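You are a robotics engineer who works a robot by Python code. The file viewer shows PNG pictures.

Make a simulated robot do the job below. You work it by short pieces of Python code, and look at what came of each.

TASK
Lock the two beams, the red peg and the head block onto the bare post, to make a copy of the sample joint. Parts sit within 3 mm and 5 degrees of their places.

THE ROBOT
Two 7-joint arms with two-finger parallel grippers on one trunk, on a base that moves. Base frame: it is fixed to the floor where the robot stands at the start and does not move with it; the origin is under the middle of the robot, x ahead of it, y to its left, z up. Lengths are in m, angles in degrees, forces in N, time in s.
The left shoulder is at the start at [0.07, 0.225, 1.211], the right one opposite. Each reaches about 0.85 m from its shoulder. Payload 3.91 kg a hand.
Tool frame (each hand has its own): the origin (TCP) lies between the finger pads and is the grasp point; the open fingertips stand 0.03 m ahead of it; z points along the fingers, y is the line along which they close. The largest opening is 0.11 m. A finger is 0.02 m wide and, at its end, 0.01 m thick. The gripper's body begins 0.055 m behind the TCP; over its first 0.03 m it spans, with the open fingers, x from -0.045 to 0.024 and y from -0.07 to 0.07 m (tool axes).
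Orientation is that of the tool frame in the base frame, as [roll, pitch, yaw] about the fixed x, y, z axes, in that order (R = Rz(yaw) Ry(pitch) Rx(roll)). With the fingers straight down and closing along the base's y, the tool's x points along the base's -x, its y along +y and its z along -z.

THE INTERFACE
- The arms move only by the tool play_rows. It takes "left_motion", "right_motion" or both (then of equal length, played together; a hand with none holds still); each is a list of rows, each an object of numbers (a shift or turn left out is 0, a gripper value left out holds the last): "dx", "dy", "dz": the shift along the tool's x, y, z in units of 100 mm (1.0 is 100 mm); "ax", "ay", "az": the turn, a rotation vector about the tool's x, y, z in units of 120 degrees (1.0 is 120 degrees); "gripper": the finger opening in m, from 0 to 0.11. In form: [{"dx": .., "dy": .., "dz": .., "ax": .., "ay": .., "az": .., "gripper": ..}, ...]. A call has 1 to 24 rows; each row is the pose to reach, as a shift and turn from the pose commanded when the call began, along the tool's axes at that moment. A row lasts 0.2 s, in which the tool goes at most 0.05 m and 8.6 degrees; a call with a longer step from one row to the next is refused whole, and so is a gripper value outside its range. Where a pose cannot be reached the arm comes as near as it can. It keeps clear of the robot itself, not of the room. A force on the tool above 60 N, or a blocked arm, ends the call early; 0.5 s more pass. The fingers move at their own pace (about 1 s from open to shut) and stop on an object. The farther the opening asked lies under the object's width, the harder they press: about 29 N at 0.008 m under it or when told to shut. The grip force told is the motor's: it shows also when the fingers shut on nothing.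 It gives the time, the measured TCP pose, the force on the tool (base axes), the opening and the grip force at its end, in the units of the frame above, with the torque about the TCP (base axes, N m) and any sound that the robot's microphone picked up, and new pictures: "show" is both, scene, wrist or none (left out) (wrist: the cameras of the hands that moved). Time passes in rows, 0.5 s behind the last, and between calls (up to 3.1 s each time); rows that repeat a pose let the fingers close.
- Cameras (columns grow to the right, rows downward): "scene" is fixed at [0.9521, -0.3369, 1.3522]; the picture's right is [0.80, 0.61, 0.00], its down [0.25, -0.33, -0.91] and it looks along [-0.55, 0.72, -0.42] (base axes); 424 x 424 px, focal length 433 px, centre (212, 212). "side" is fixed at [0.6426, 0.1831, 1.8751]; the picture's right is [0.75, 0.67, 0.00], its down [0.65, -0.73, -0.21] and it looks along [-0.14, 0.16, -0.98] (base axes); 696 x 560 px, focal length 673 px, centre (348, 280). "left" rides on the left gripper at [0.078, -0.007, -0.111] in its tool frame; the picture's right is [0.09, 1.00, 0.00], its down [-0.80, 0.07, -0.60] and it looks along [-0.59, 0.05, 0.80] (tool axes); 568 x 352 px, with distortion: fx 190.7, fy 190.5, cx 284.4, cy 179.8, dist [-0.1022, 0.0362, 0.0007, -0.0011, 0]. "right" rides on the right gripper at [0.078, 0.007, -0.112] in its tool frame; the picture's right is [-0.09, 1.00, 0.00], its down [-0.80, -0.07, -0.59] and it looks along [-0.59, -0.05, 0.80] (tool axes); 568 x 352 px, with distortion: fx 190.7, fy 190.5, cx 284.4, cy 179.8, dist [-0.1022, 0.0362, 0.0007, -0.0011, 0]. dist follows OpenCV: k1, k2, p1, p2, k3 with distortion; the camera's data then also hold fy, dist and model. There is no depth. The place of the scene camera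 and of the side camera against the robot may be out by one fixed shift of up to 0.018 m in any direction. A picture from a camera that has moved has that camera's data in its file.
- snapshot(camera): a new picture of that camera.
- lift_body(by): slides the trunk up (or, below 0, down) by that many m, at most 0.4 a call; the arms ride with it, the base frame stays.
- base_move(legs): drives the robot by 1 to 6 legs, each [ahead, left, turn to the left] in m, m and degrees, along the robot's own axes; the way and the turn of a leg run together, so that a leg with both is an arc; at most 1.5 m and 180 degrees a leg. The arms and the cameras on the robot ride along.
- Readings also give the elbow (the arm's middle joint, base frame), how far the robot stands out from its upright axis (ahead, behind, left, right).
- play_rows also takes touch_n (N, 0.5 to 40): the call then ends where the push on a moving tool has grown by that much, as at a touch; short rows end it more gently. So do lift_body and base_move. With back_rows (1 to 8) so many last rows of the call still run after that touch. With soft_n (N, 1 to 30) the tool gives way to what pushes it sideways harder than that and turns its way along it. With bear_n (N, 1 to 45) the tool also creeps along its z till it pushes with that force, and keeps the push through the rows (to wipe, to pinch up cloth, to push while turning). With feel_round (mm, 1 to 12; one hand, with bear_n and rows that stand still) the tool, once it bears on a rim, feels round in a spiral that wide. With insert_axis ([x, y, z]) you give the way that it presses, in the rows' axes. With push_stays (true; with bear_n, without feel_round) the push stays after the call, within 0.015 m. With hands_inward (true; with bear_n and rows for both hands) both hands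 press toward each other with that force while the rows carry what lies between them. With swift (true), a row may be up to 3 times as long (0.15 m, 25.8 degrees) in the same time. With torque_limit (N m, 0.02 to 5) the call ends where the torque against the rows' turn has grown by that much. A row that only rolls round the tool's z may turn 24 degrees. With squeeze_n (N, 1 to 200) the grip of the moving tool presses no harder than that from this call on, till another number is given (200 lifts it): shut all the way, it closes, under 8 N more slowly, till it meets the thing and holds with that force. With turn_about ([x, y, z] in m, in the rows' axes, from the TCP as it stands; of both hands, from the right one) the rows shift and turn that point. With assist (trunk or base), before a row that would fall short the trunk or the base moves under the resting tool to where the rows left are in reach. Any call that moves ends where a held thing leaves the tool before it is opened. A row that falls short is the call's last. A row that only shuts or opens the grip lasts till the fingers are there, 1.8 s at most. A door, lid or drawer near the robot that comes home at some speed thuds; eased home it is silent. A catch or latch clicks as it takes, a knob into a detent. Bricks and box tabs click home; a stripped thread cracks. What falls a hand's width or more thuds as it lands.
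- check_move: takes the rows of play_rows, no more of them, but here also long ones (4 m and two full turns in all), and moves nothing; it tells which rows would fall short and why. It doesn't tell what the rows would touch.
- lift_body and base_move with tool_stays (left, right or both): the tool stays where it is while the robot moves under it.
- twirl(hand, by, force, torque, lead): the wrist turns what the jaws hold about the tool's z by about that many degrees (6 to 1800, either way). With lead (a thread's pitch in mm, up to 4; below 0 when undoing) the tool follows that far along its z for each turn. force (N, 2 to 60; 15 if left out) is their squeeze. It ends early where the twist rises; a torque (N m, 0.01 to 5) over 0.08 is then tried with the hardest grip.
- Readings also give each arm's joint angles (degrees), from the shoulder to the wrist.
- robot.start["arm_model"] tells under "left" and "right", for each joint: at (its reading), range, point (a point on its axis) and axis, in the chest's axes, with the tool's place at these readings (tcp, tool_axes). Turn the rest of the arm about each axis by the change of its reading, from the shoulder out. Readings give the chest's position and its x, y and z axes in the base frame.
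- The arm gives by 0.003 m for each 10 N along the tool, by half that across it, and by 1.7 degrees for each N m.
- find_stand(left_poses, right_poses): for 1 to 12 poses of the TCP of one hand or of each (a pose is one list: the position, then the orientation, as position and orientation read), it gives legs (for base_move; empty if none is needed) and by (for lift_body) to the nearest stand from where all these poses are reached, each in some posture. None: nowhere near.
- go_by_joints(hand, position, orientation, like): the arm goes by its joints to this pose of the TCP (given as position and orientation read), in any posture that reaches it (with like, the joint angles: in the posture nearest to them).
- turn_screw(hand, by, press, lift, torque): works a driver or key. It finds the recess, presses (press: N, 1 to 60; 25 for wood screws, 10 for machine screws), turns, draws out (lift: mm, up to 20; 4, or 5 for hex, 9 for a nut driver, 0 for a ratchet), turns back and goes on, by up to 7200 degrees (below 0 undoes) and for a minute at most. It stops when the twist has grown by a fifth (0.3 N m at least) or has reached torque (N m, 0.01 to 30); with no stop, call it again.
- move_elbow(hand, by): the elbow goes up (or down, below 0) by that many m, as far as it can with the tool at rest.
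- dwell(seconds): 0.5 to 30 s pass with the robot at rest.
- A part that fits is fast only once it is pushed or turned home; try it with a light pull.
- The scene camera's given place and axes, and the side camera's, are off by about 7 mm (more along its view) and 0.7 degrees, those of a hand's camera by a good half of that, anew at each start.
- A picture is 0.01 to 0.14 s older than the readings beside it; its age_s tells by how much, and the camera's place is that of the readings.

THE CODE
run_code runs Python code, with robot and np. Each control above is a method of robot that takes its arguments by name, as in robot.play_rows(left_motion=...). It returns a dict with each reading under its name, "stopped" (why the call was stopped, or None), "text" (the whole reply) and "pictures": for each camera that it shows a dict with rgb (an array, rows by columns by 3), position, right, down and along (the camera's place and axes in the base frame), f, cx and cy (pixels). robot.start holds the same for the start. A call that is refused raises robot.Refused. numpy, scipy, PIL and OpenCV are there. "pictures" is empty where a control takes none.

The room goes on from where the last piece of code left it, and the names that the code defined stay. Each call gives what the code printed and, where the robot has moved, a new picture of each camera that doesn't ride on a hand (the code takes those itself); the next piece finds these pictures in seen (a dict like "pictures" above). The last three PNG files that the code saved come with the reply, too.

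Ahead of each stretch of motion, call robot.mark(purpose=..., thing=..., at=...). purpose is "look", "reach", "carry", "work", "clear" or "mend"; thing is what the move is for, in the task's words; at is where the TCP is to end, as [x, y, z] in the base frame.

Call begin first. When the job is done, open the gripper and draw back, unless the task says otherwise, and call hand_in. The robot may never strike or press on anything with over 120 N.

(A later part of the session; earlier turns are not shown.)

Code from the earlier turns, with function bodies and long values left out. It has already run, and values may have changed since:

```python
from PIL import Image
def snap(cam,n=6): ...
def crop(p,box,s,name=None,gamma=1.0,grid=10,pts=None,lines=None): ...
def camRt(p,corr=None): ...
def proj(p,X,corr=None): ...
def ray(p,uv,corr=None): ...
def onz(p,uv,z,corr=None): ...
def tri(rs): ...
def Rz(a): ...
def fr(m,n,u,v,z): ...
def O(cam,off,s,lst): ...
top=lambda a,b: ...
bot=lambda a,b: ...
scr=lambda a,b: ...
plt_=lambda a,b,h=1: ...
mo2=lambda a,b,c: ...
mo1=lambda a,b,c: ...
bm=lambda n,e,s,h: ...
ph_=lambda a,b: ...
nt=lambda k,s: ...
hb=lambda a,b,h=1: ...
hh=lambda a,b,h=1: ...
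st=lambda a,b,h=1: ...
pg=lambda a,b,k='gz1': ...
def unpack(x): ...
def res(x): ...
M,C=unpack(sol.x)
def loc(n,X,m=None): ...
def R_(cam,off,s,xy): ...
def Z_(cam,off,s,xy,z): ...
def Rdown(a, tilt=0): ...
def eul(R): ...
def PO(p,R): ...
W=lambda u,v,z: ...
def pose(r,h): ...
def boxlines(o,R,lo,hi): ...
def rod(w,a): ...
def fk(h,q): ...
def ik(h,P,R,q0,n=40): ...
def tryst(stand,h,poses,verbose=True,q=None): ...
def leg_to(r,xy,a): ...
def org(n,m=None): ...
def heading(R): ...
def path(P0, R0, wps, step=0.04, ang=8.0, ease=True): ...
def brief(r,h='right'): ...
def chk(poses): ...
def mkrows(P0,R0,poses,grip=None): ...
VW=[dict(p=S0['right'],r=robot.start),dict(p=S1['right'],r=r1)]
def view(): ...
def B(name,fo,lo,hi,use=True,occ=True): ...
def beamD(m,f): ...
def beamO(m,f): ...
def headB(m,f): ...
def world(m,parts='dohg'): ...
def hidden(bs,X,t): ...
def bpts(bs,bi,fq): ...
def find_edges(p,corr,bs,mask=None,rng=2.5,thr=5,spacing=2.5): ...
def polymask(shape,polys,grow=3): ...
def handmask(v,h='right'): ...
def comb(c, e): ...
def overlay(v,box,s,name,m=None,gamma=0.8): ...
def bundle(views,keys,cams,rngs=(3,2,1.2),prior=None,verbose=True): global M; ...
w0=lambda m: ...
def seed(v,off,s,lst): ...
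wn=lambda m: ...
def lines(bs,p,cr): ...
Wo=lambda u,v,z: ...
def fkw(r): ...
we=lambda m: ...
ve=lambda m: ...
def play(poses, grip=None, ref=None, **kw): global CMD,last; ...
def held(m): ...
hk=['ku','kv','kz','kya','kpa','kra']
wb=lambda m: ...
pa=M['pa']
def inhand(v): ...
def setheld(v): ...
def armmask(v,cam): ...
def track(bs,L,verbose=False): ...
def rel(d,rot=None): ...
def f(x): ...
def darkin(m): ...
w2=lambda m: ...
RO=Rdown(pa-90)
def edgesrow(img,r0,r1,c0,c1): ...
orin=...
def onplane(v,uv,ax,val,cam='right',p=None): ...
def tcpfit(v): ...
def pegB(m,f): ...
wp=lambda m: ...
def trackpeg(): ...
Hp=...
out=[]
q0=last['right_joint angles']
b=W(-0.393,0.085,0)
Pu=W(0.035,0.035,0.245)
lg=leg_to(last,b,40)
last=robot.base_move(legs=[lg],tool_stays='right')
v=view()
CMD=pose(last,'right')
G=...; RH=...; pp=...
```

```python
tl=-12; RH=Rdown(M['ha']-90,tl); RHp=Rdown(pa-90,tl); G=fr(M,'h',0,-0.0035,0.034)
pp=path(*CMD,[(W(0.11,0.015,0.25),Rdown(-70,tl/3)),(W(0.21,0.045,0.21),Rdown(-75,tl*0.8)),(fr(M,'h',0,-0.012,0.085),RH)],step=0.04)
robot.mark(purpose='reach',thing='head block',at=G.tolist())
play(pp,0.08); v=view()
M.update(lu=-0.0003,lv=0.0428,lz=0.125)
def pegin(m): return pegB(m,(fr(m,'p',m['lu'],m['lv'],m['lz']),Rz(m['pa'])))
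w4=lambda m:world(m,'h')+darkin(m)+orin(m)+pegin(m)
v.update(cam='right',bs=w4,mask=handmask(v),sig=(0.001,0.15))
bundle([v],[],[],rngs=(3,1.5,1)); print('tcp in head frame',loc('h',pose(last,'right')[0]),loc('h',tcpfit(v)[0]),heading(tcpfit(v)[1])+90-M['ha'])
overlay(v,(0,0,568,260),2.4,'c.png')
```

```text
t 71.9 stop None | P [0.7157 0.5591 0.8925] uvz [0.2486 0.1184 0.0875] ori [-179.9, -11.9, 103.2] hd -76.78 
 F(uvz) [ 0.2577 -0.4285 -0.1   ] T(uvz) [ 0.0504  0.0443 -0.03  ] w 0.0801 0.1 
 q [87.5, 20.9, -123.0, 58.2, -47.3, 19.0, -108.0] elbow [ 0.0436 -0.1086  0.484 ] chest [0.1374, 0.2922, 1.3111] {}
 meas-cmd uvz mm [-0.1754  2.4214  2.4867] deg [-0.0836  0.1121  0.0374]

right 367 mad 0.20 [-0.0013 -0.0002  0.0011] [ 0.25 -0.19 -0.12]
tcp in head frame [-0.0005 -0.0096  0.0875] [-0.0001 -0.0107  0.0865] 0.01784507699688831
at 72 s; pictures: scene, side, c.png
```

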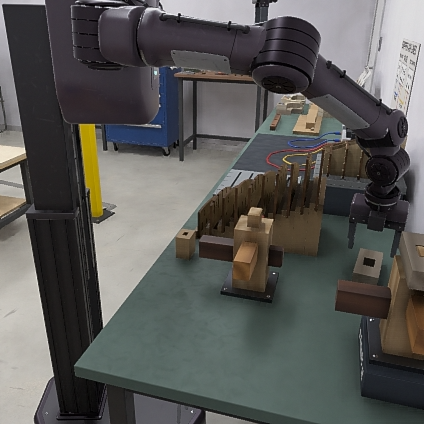

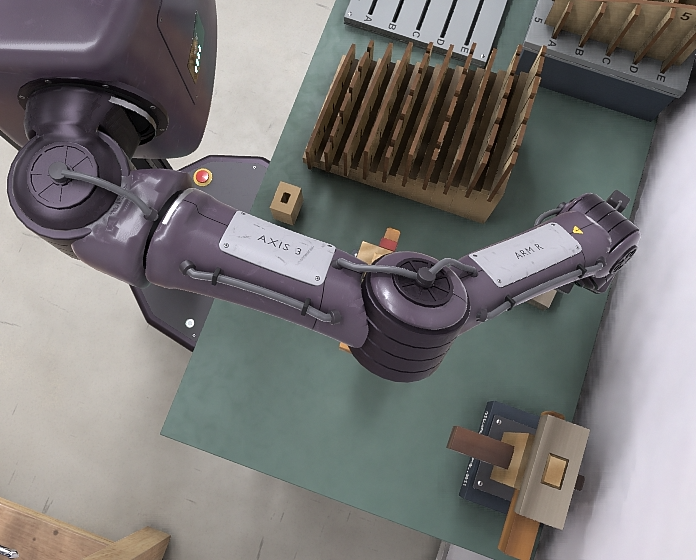

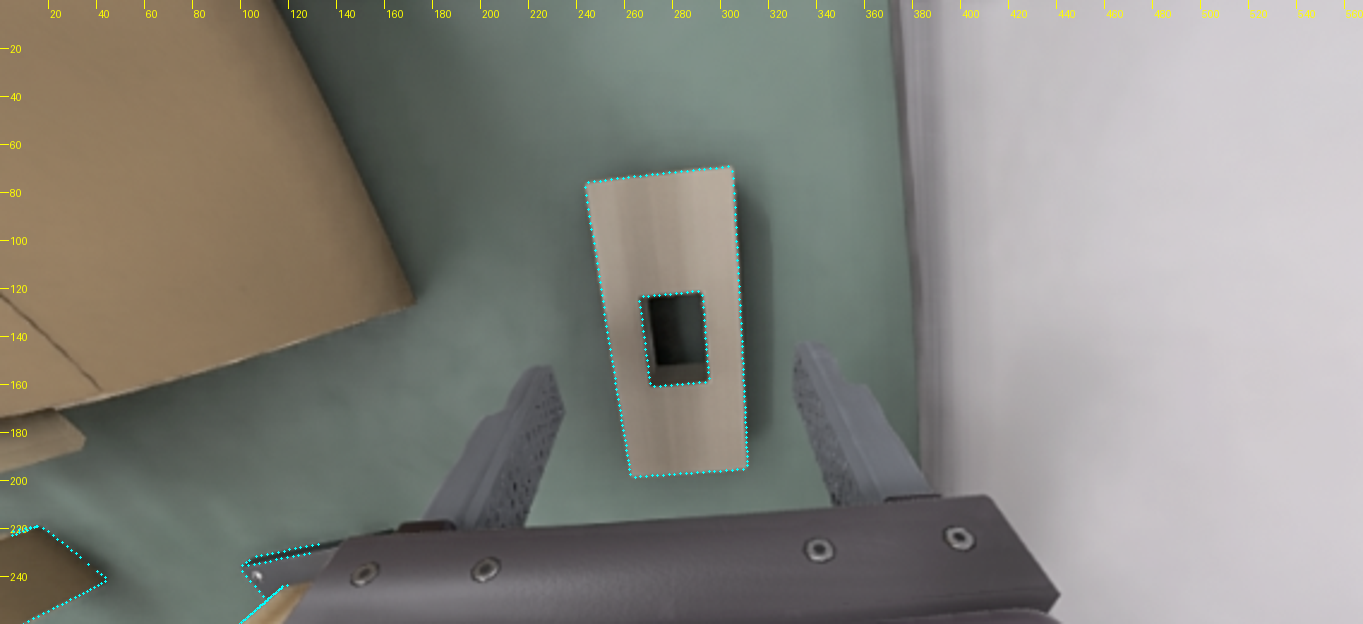

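```python
G=fr(M,'h',0,-0.004,0.0335)
play(path(*CMD,[(G,RH)],step=0.018),0.074); v=view()
v.update(cam='right',bs=w4,mask=handmask(v),sig=(0.001,0.15))
bundle([v],[],[],rngs=(3,1.5,1)); Pb=loc('h',tcpfit(v)[0]); print('tcp in head frame',loc('h',pose(last,'right')[0]),Pb)
overlay(v,(150,20,420,230),4,'a.png')
if not last['stopped'] and abs(Pb[0])<0.005 and len(v['E']['bi'])>120:
    play([CMD],0.0); vgh=view()
    if 0.05<last['right_grip_width']<0.057:
        vgh.update(cam='right',bs=w4,mask=handmask(vgh),sig=(0.002,0.2)); bundle([vgh],[],[],rngs=(4,2,1)); Pb=loc('h',tcpfit(vgh)[0]); print('gripped at',Pb)
        Rc_,t_=camRt(vgh['p'],C['right']+vgh['e']); o,R=org('h'); IH=(Rc_.T@(o-t_),Rc_.T@R)
        Ppre=W(Pb[0],Pb[1],Pb[2]+0.18+0.013)
        pp=path(*CMD,[(fr(M,'h',0,-0.015,0.085),RH),(W(0.215,0.04,0.19),Rdown(-73,tl)),(W(0.11,0.0,0.243),RHp),(W(0.025,Pb[1],0.241),RHp),(Ppre,RHp)],step=0.035)
        print(np.array([loc('p',P) for P,R in pp]))
        robot.mark(purpose='carry',thing='head block',at=Ppre.tolist())
        play(pp); v=view(); crop(v['p'],(150,20,420,230),4,'c.png',0.8,grid=20)
```

```text
t 73.2 stop None | P [0.7154 0.5667 0.8389] uvz [0.2512 0.1256 0.0339] ori [-179.9, -12.3, 103.2] hd -76.78 
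 F(uvz) [-0.3678  0.689  -0.5   ] T(uvz) [-0.0017  0.0223  0.03  ] w 0.0739 0.0 
 q [80.1, 15.2, -124.5, 47.2, -42.7, 20.9, -109.4] elbow [ 0.0339 -0.0821  0.443 ] chest [0.1373, 0.2924, 1.3111] {}
 meas-cmd uvz mm [1.166  1.6725 0.3867] deg [0.3115 0.0501 0.0378]

right 229 mad 0.19 [-0.0007 -0.0004 -0.0004] [ 0.   -0.16 -0.06]
tcp in head frame [ 0.0009 -0.0022  0.0339] [ 0.0006 -0.0016  0.0335]
t 74.4 stop None | P [0.7158 0.567  0.839 ] uvz [0.2517 0.1257 0.034 ] ori [-179.9, -12.2, 103.1] hd -76.88 
 F(uvz) [-0.4835 -0.1275  0.8   ] T(uvz) [ 0.0148 -0.0168  0.    ] w 0.0534 28.5 
 q [80.0, 15.0, -124.6, 46.9, -42.8, 21.0, -109.4] elbow [ 0.0335 -0.08    0.4441] chest [0.1374, 0.2924, 1.3111] {}
 meas-cmd uvz mm [1.6494 1.8    0.4867] deg [ 0.2128  0.0654 -0.0623]

right 191 mad 0.19 [-0.0028 -0.     -0.0002] [ 0.02 -0.04 -0.1 ]
gripped at [-0.0007 -0.0017  0.0334]
[[ 0.2503  0.1216  0.0499]
 [ 0.2487  0.1139  0.082 ]
 [ 0.2434  0.1014  0.1122]
 [ 0.2357  0.0841  0.1393]
 [ 0.2266  0.0641  0.1641]
 [ 0.2164  0.0428  0.1872]
 [ 0.1987  0.0249  0.2082]
 [ 0.1725  0.0139  0.2249]
 [ 0.1428  0.0061  0.2372]
 [ 0.1108  0.0001  0.243 ]
 [ 0.0778 -0.0023  0.2427]
 [ 0.0447 -0.0019  0.2419]
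 [ 0.0126 -0.0018  0.2363]
 [-0.0007 -0.0017  0.2264]]
t 77.7 stop None | P [0.5295 0.3549 1.031 ] uvz [-0.0007 -0.0007  0.226 ] ori [-179.8, -12.1, 111.8] hd -68.16 
 F(uvz) [ 0.8541 -0.0231 -1.3   ] T(uvz) [ 0.0371 -0.0151 -0.03  ] w 0.0534 29.0 
 q [116.1, 67.5, -123.8, 135.8, -64.5, 1.6, -96.7] elbow [-0.0608 -0.3274  0.5507] chest [0.1377, 0.29, 1.3104] {}
 meas-cmd uvz mm [-0.0488  1.0191 -0.4595] deg [ 0.1005  0.1953 -0.2603]
at 78 s; pictures: scene, side, a.png, c.png
```

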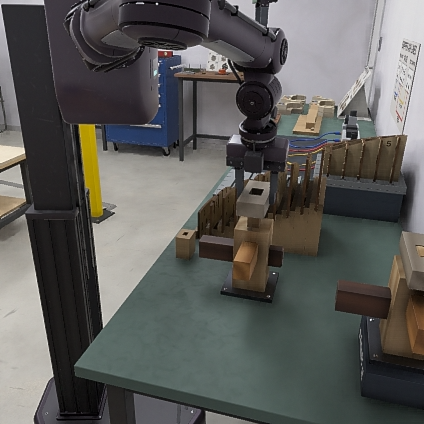

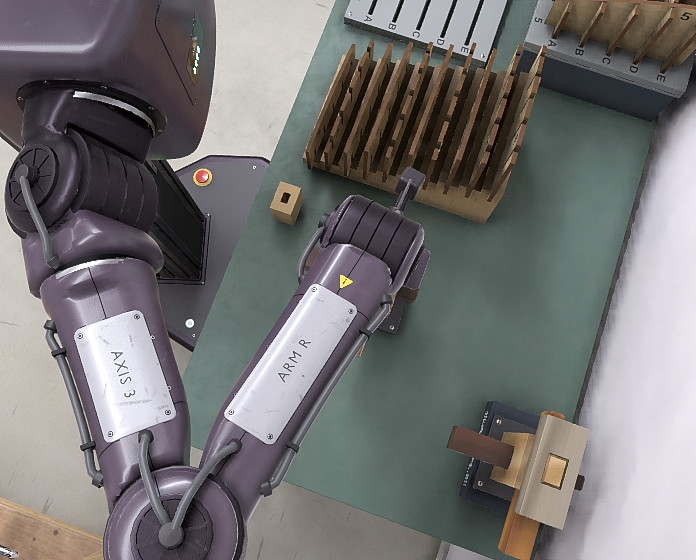

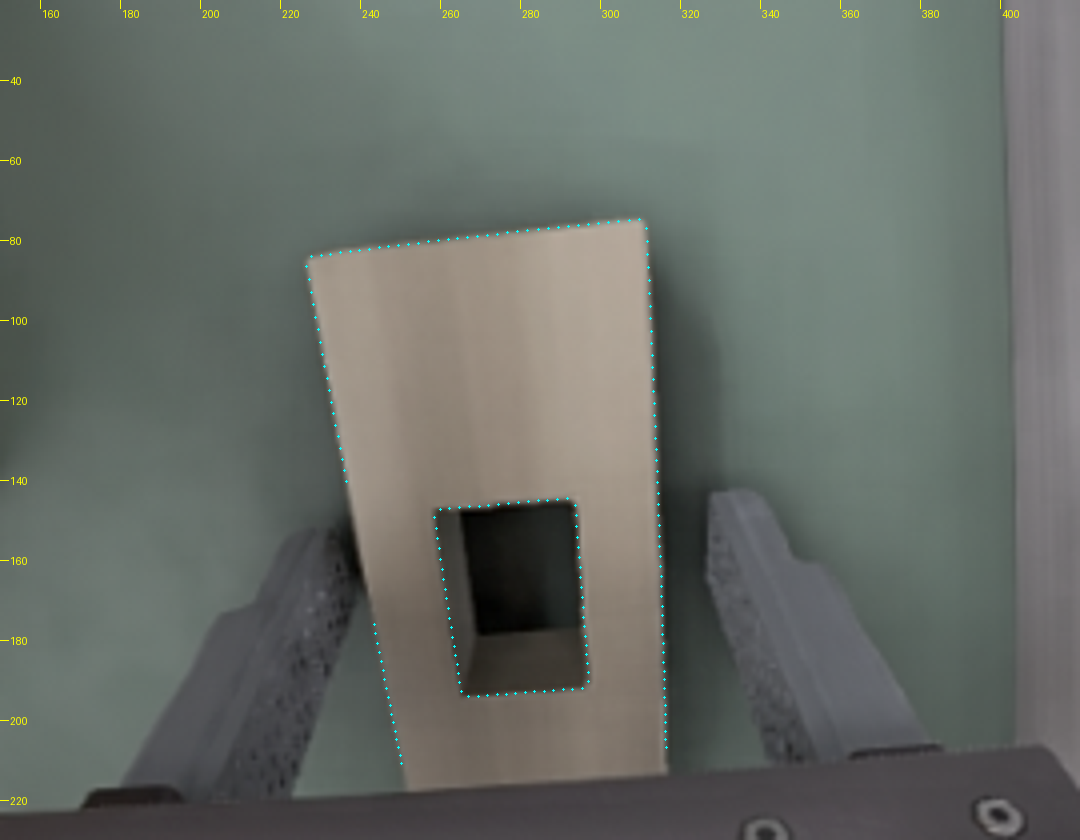

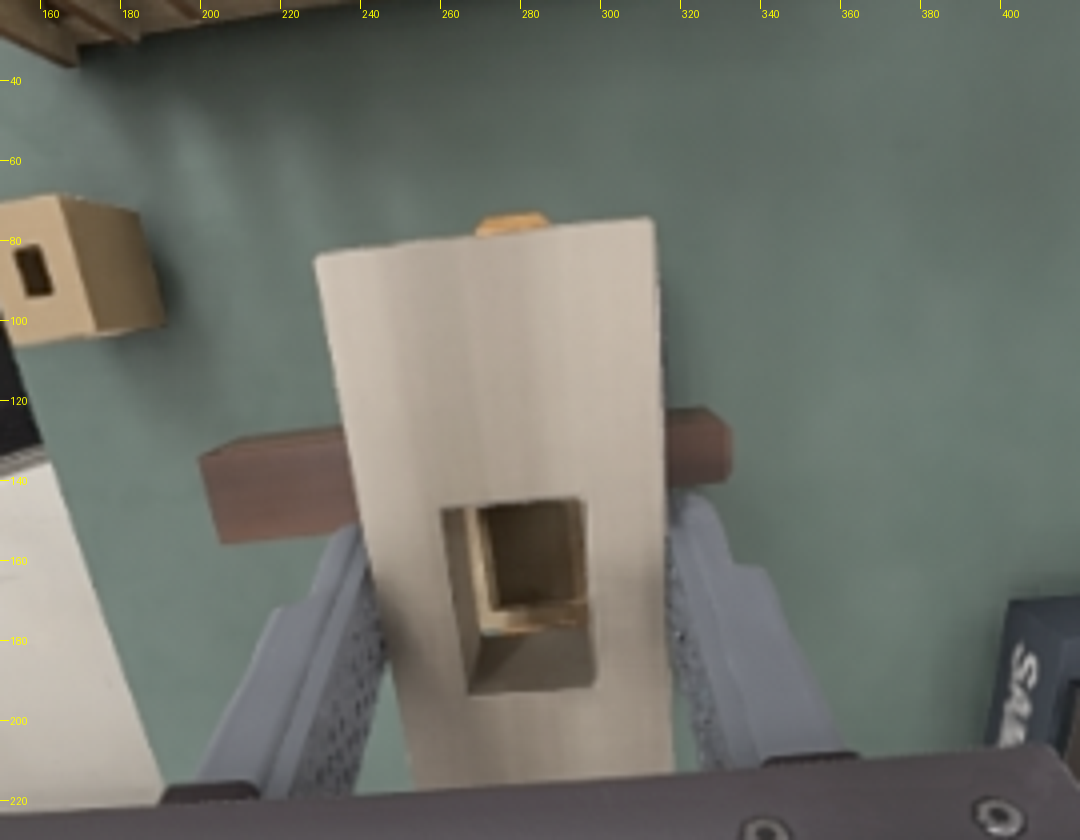

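```python
wh=lambda m:world(m,'')+darkin(m)+orin(m)+pegin(m)+headB(m,held(m))
def trackhead(v=None):
    v=v or view(); setheld(v); print('kin',[round(float(M[k]),4) for k in hk])
    v.update(cam='right',bs=wh,mask=handmask(v),sig=(0.001,0.15))
    Vh=[dict(p=v[c],cam=c,bs=wh,mask=armmask(v,c)) for c in ('scene',)]
    bundle([v]+Vh,hk,[],rngs=(2,1.2,1),prior=dict(kya=0.3,kpa=0.3,kra=0.3,ku=0.001,kv=0.001,kz=0.001),verbose=False)
    print('fit',[round(float(M[k]),4) for k in hk])
    Rc,t=camRt(v['p'],C['right']+v['e']); o=t+Rc@IH[0]; print('cam',loc('p',o))
    L=lines([B('t',org('p'),(-0.0095,-0.0155,0.1805),(0.0095,0.0155,0.1805))],v['p'],C['right']+v['e'])
    Image.fromarray(np.hstack([crop(v['p'],(250,135,310,200),10,None,0.7),crop(v['p'],(250,135,310,200),10,None,0.7,lines=L)])).save('a.png'); overlay(Vh[0],(190,150,310,300),7,'b.png',gamma=0.6); return v
v=trackhead(VW[-1])
```

```text
kin [0.0002, 0.0005, 0.194, -0.3219, 0.134, -0.2117]
fit [-0.0002, 0.001, 0.1923, -0.3207, 0.0408, -0.1276]
cam [-0.0001  0.001   0.1925]
at 78 s; pictures: a.png, b.png
```

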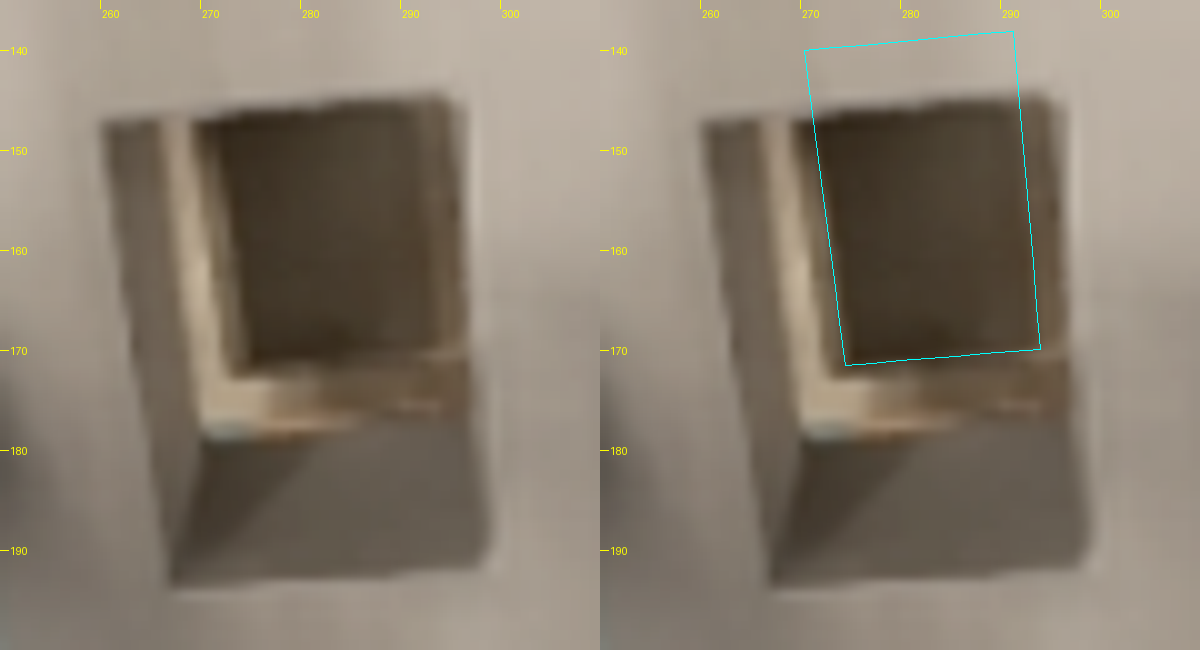

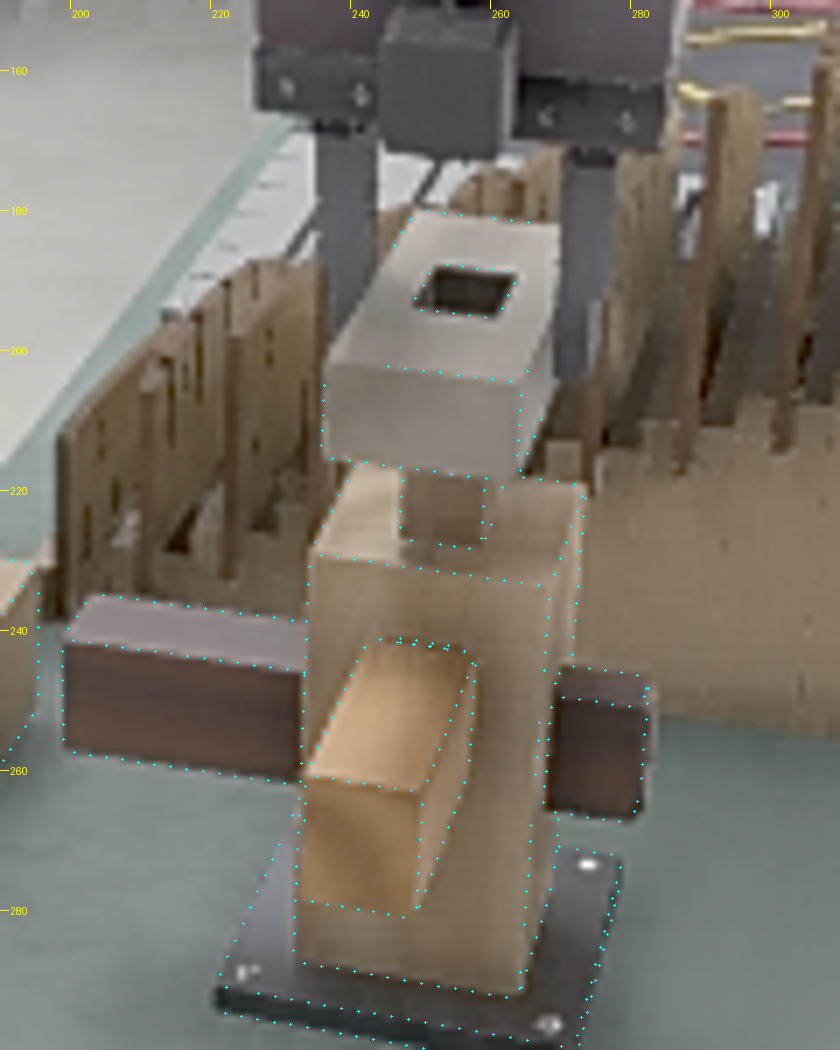

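```python
robot.mark(purpose='work',thing='head block',at=W(0,-0.002,0.183).tolist())
zs=[0.004,0.009,0.012,0.0145,0.018,0.024,0.032,0.039,0.043,0.046]
C0=CMD
play([rel((0.0002,-0.0009,-z),(0,0,0.25)) for z in zs],touch_n=14)
v=trackhead()
```

```text
t 80.2 stop None | P [0.5295 0.3533 0.9891] uvz [-0.0013 -0.0022  0.1841] ori [-179.9, -12.2, 112.2] hd -67.78 
 F(uvz) [ 0.3908  0.1651 10.5   ] T(uvz) [-0.011   0.0261 -0.01  ] w 0.0534 28.9 
 q [107.0, 67.2, -124.0, 132.5, -59.8, -5.0, -101.8] elbow [-0.0534 -0.3273  0.5347] chest [0.1365, 0.2905, 1.3112] {}
 meas-cmd uvz mm [-0.8508  0.4366  3.6405] deg [ 0.1997  0.0984 -0.1311]
kin [-0.0001, -0.0009, 0.1504, 0.0621, 0.0145, -0.0602]
fit [-0.0007, -0.0005, 0.1505, 0.153, -0.0314, 0.0796]
cam [-0.0007 -0.0005  0.1508]
at 80 s; pictures: scene, side, a.png, b.png
```

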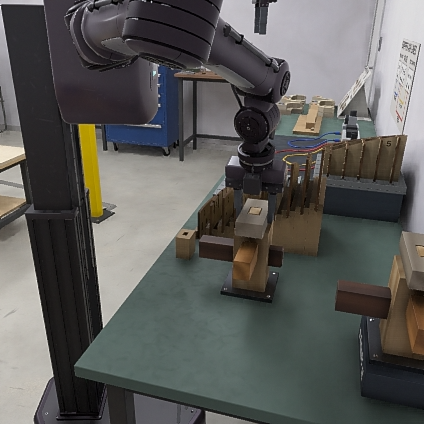

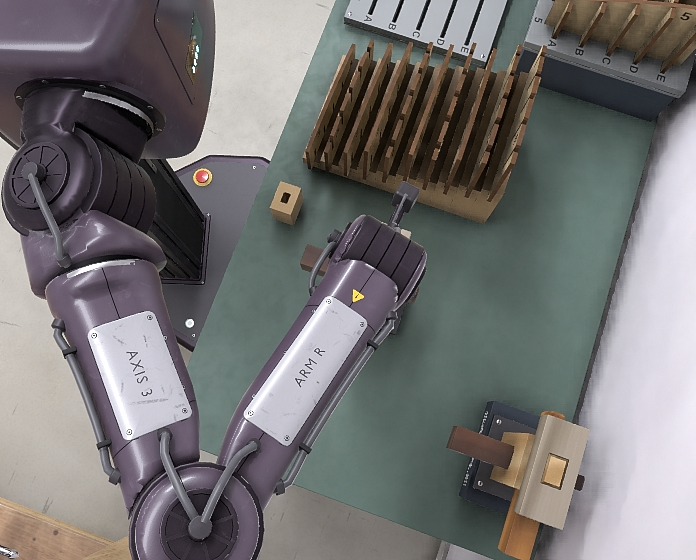

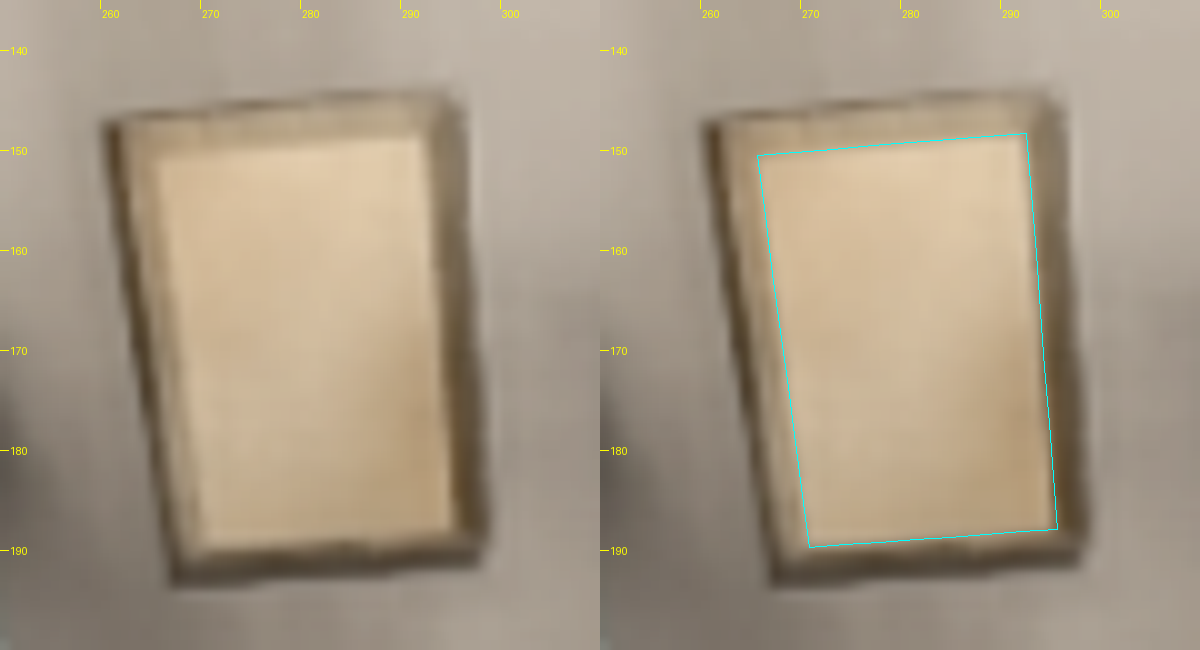

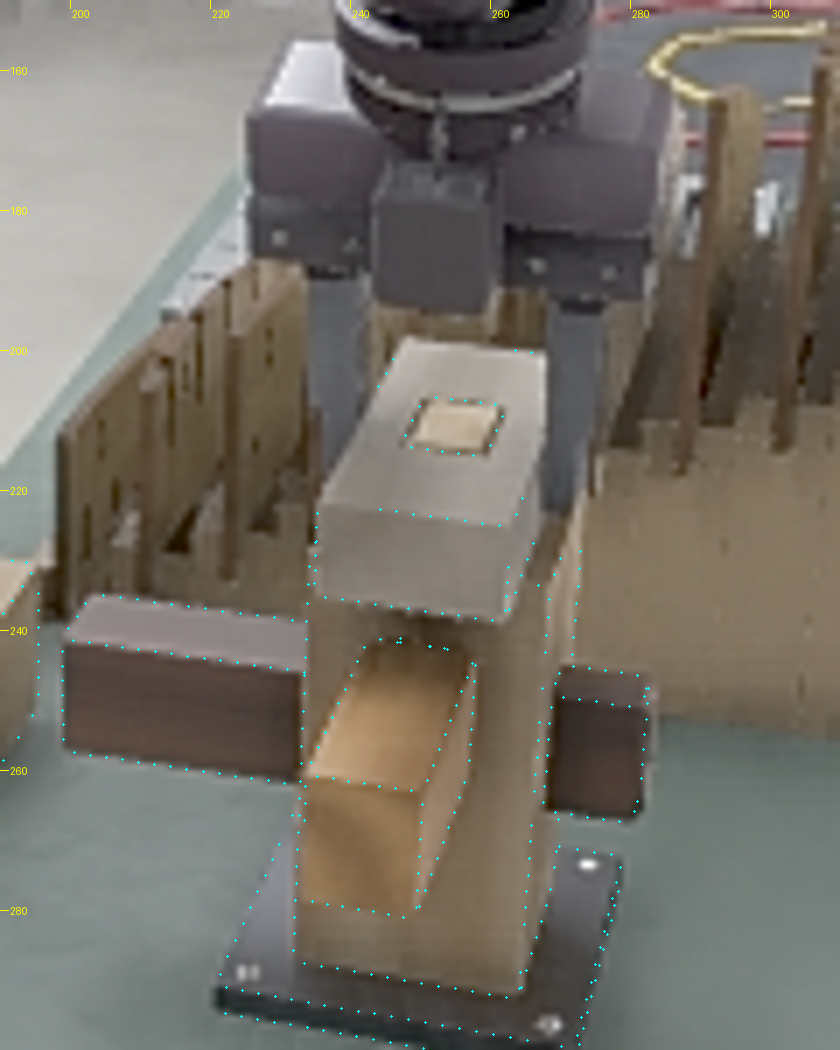

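```python
Pe=W(0.045,-0.21,0.33)
pp=path(*CMD,[(W(0,-0.009,0.215),RHp),(W(0.004,-0.03,0.265),RHp),(Pe,Rdown(pa-90,-12))],step=0.04)
t=robot.check_move(right_motion=mkrows(*CMD,pp))['text']; print(t)
robot.mark(purpose='clear',thing='head block',at=Pe.tolist())
play([CMD],0.08)
if 'short' not in t:
    play(pp,[0.08]+[0.11]*(len(pp)-1)); v=view()
    Vh=[dict(p=v[c],cam=c,bs=wh,mask=armmask(v,c)) for c in ('side','scene')]
    bundle(Vh,hk+['ju','jv','jz','jpa','iu','iv','iz','ipa','sx','sy','qu','qv'],[],rngs=(1.5,1))
    print('sample beam bottoms',M['qd']-M['bh']/2,M['qo']-M['bh']/2)
    crop(v['side'],(260,170,610,560),3,'a.png',0.8,grid=0); crop(v['scene'],(165,180,424,400),4.5,'b.png',0.7,grid=0)
    pl=snap('left',8); c=proj(pl,W(0,0,0.12),C['left'])[0]; print(c); crop(pl,(0,0,284,220),4,'c.png',0.7,grid=0)
```

```text
right hand would fall short: row 5, 6, 7, 8, 9 (row 5: joint 3, 5 at its end (1 is at the shoulder); short by 0.007 m and 0.0 degrees; another posture of the arm reaches the last pose; with assist the robot looks for a place from which the rows are in reach)
t 82.0 stop None | P [0.5306 0.3537 0.9885] uvz [-0.0002 -0.0022  0.1835] ori [-179.8, -12.2, 112.2] hd -67.76 
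 F(uvz) [-0.5211 -0.2201  0.    ] T(uvz) [0.0038 0.0093 0.    ] w 0.0802 0.1 
 q [107.0, 67.2, -123.9, 132.6, -60.1, -4.8, -101.7] elbow [-0.0534 -0.3273  0.5347] chest [0.1375, 0.2909, 1.3115] {}
 meas-cmd uvz mm [0.3188 0.3933 3.0405] deg [ 0.1994  0.1962 -0.1101]
at 82 s; pictures: scene, side
```

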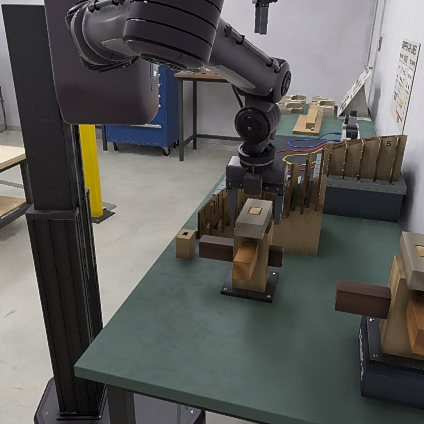

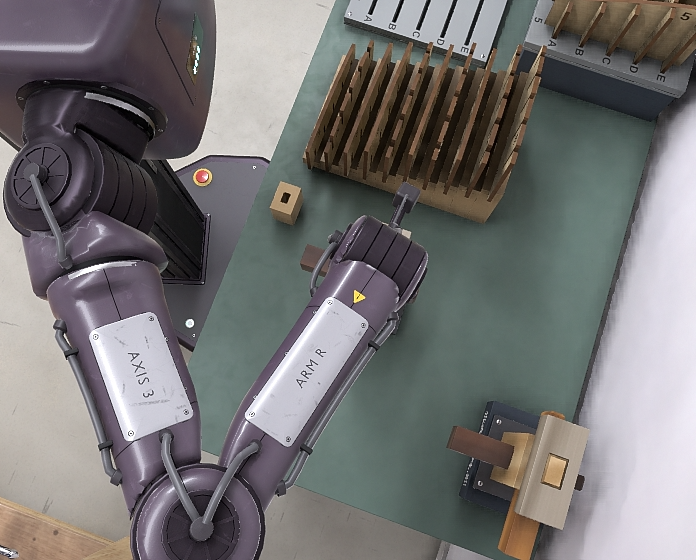

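```python
for e in [(0.06,-0.21,0.28),(0.1,-0.19,0.28),(0.13,-0.14,0.28),(0.15,-0.05,0.29)]:
    Pe=W(*e)
    pp=path(*CMD,[(W(0,-0.009,0.218),RHp),(W(0.02,-0.035,0.25),RHp),(Pe,Rdown(pa-90,-5))],step=0.04)
    t=robot.check_move(right_motion=mkrows(*CMD,pp))['text']; print(e,t)
    if 'short' not in t: break
if 'short' not in t:
    robot.mark(purpose='clear',thing='head block',at=Pe.tolist())
    play(pp,0.11); v=view()
    crop(v['side'],(260,170,610,560),3,'a.png',0.8,grid=0); crop(v['scene'],(165,180,424,400),4.5,'b.png',0.7,grid=0)
    pl=snap('left',8); c=proj(pl,W(0,0,0.12),C['left'])[0]; print(c); crop(pl,(0,0,284,220),4,'c.png',0.7,grid=0)
    Vh=[dict(p=v[c],cam=c,bs=wh,mask=armmask(v,c)) for c in ('side','scene')]
    bundle(Vh,hk+['ju','jv','jz','jpa','iu','iv','iz','ipa','sx','sy','qu','qv'],[],rngs=(1.5,1))
    print('sample beam bottoms',M['qd']-M['bh']/2,M['qo']-M['bh']/2)
```

```text
(0.06, -0.21, 0.28) right hand would fall short: row 6, 7, 8 (row 6: joint 3, 5 at its end (1 is at the shoulder); short by 0.031 m and 1.0 degrees; another posture of the arm reaches the last pose; with assist the robot looks for a place from which the rows are in reach)
(0.1, -0.19, 0.28) right hand would fall short: row 7, 8 (row 7: joint 3, 5 at its end (1 is at the shoulder); short by 0.027 m and 2.0 degrees; another posture of the arm reaches the last pose; with assist the robot looks for a place from which the rows are in reach)
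(0.13, -0.14, 0.28) every row is in reach
t 84.7 stop None | P [0.7032 0.2758 1.0844] uvz [ 0.1305 -0.1393  0.2794] ori [-179.9, -5.3, 112.0] hd -67.99 
 F(uvz) [-0.776   0.7469 -0.5   ] T(uvz) [ 0.0203 -0.0298  0.04  ] w 0.11 0.1 
 q [124.5, 74.5, -122.8, 108.0, -83.8, 12.0, -130.6] elbow [-0.0945 -0.3546  0.5503] chest [0.1373, 0.2898, 1.3094] {}
 meas-cmd uvz mm [ 0.4534  0.6649 -0.6133] deg [ 0.3001  0.0993 -0.093 ]
[-60.7039 -10.991 ]
ku -0.0003(0.0001) | kv -0.0004(0.0002) | kz 0.1502(0.0003) | kya 0.1957(0.1224) | kpa 0.0697(0.3288) | kra 0.1306(0.2462) | ju -0.0350(0.0003) | jv 0.0004(0.0001) | jz 0.0600(0.0003) | jpa -0.7450(0.2053) | iu -0.0006(0.0002) | iv -0.0350(0.0004) | iz 0.0845(0.0009) | ipa 0.2840(0.6361) | sx 0.3310(0.0002) | sy 0.3666(0.0002) | qu 0.2851(0.0001) | qv -0.1801(0.0001)
side 891 mad 0.19
scene 743 mad 0.20
sample beam bottoms 0.05927116890115008 0.08422448878809202
at 85 s; pictures: scene, side, a.png, b.png, c.png
```

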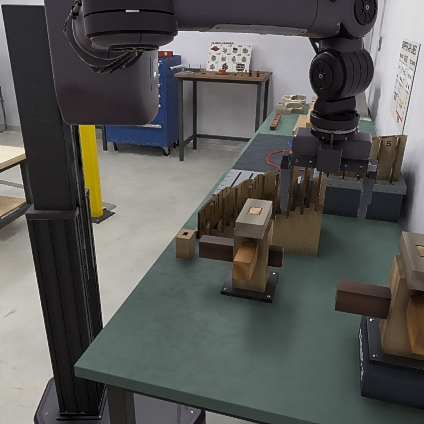

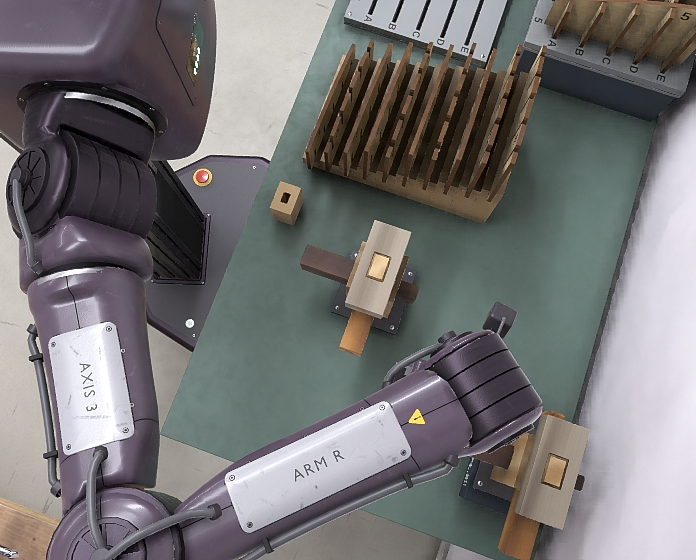

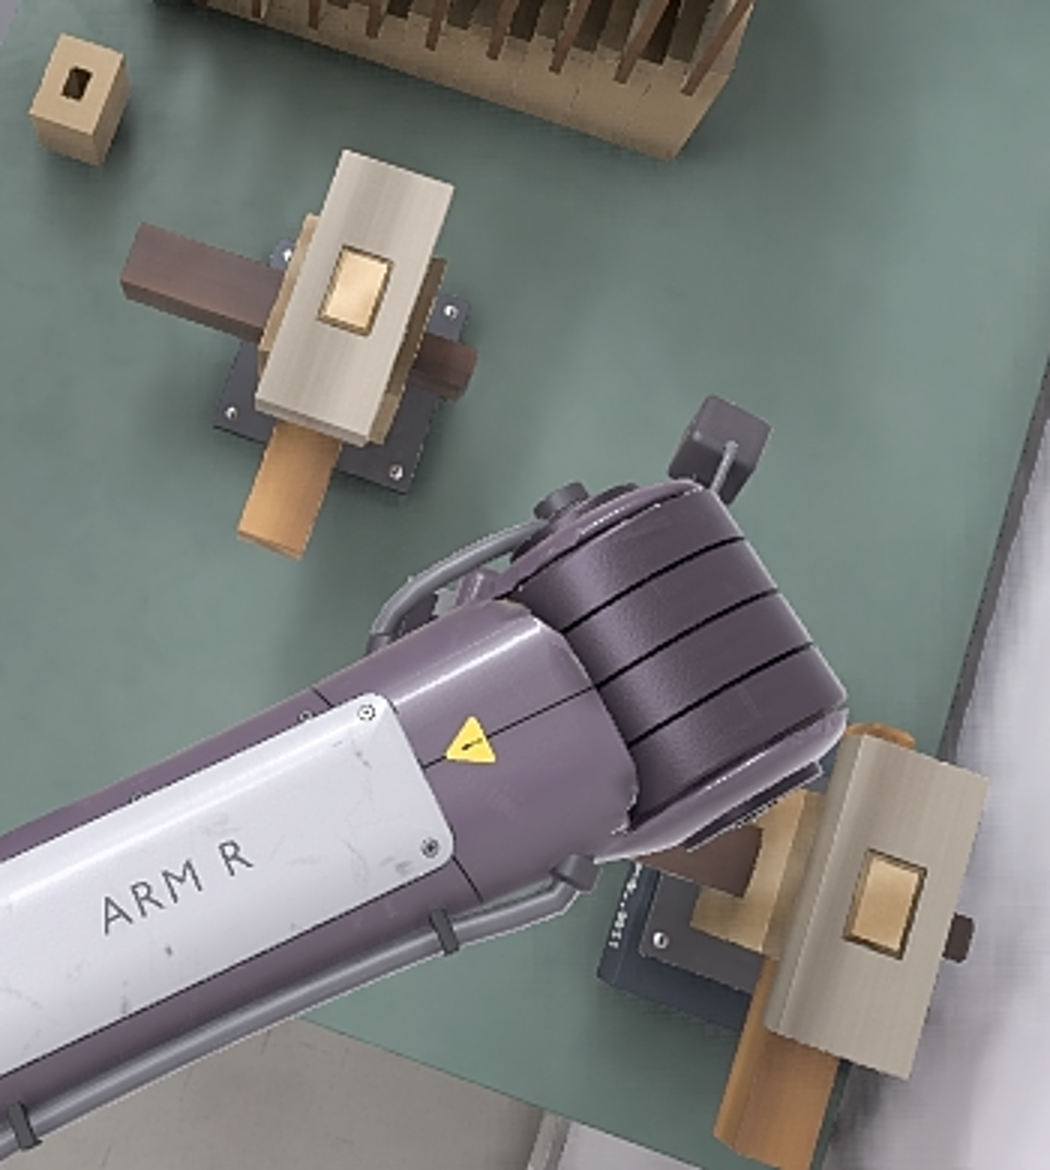

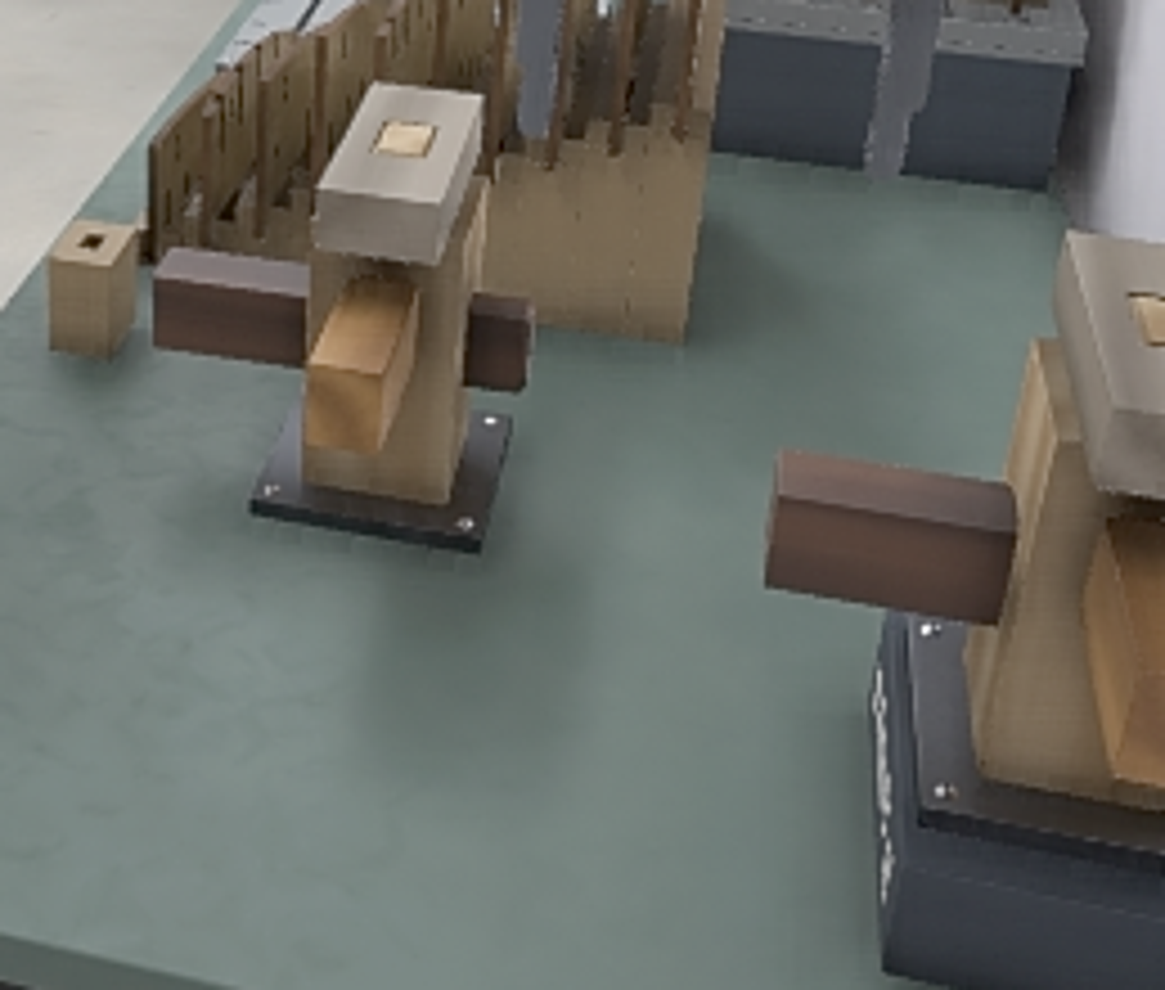

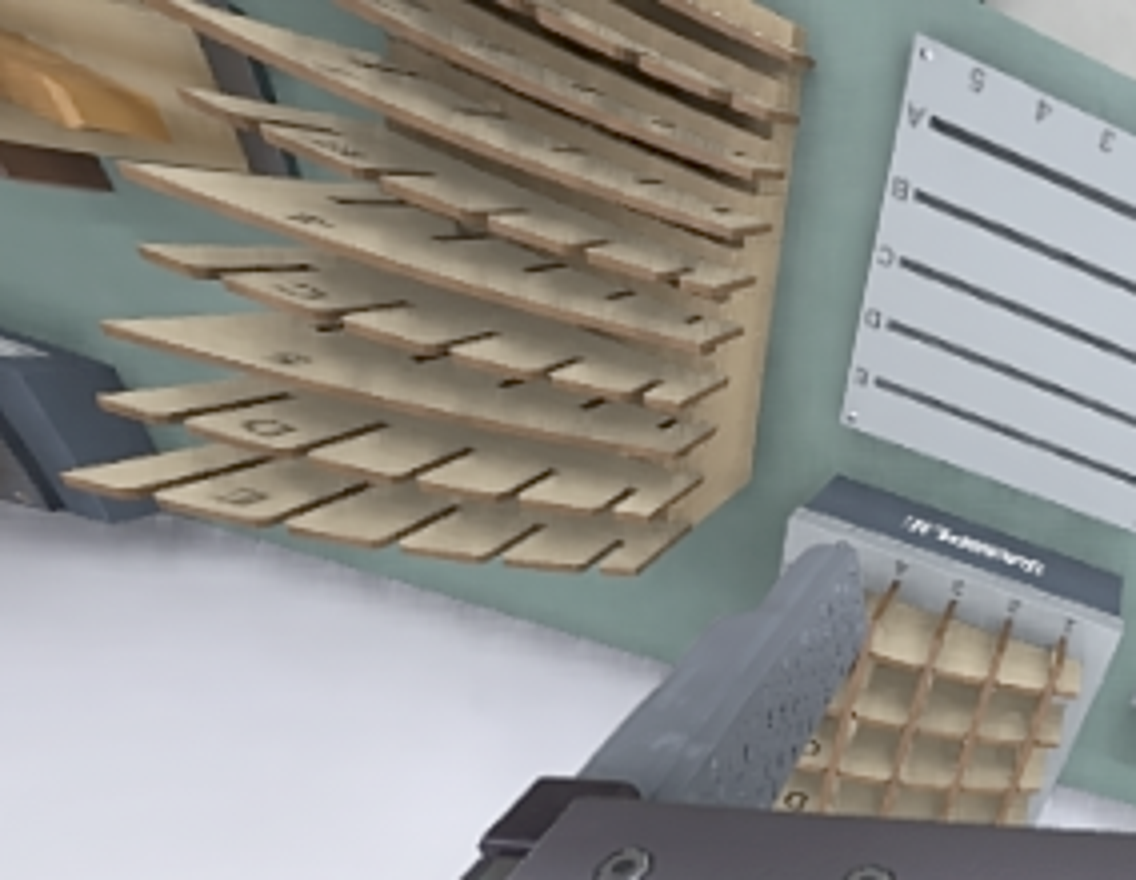

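Request:
hand_in()

```text
Handed in.
```

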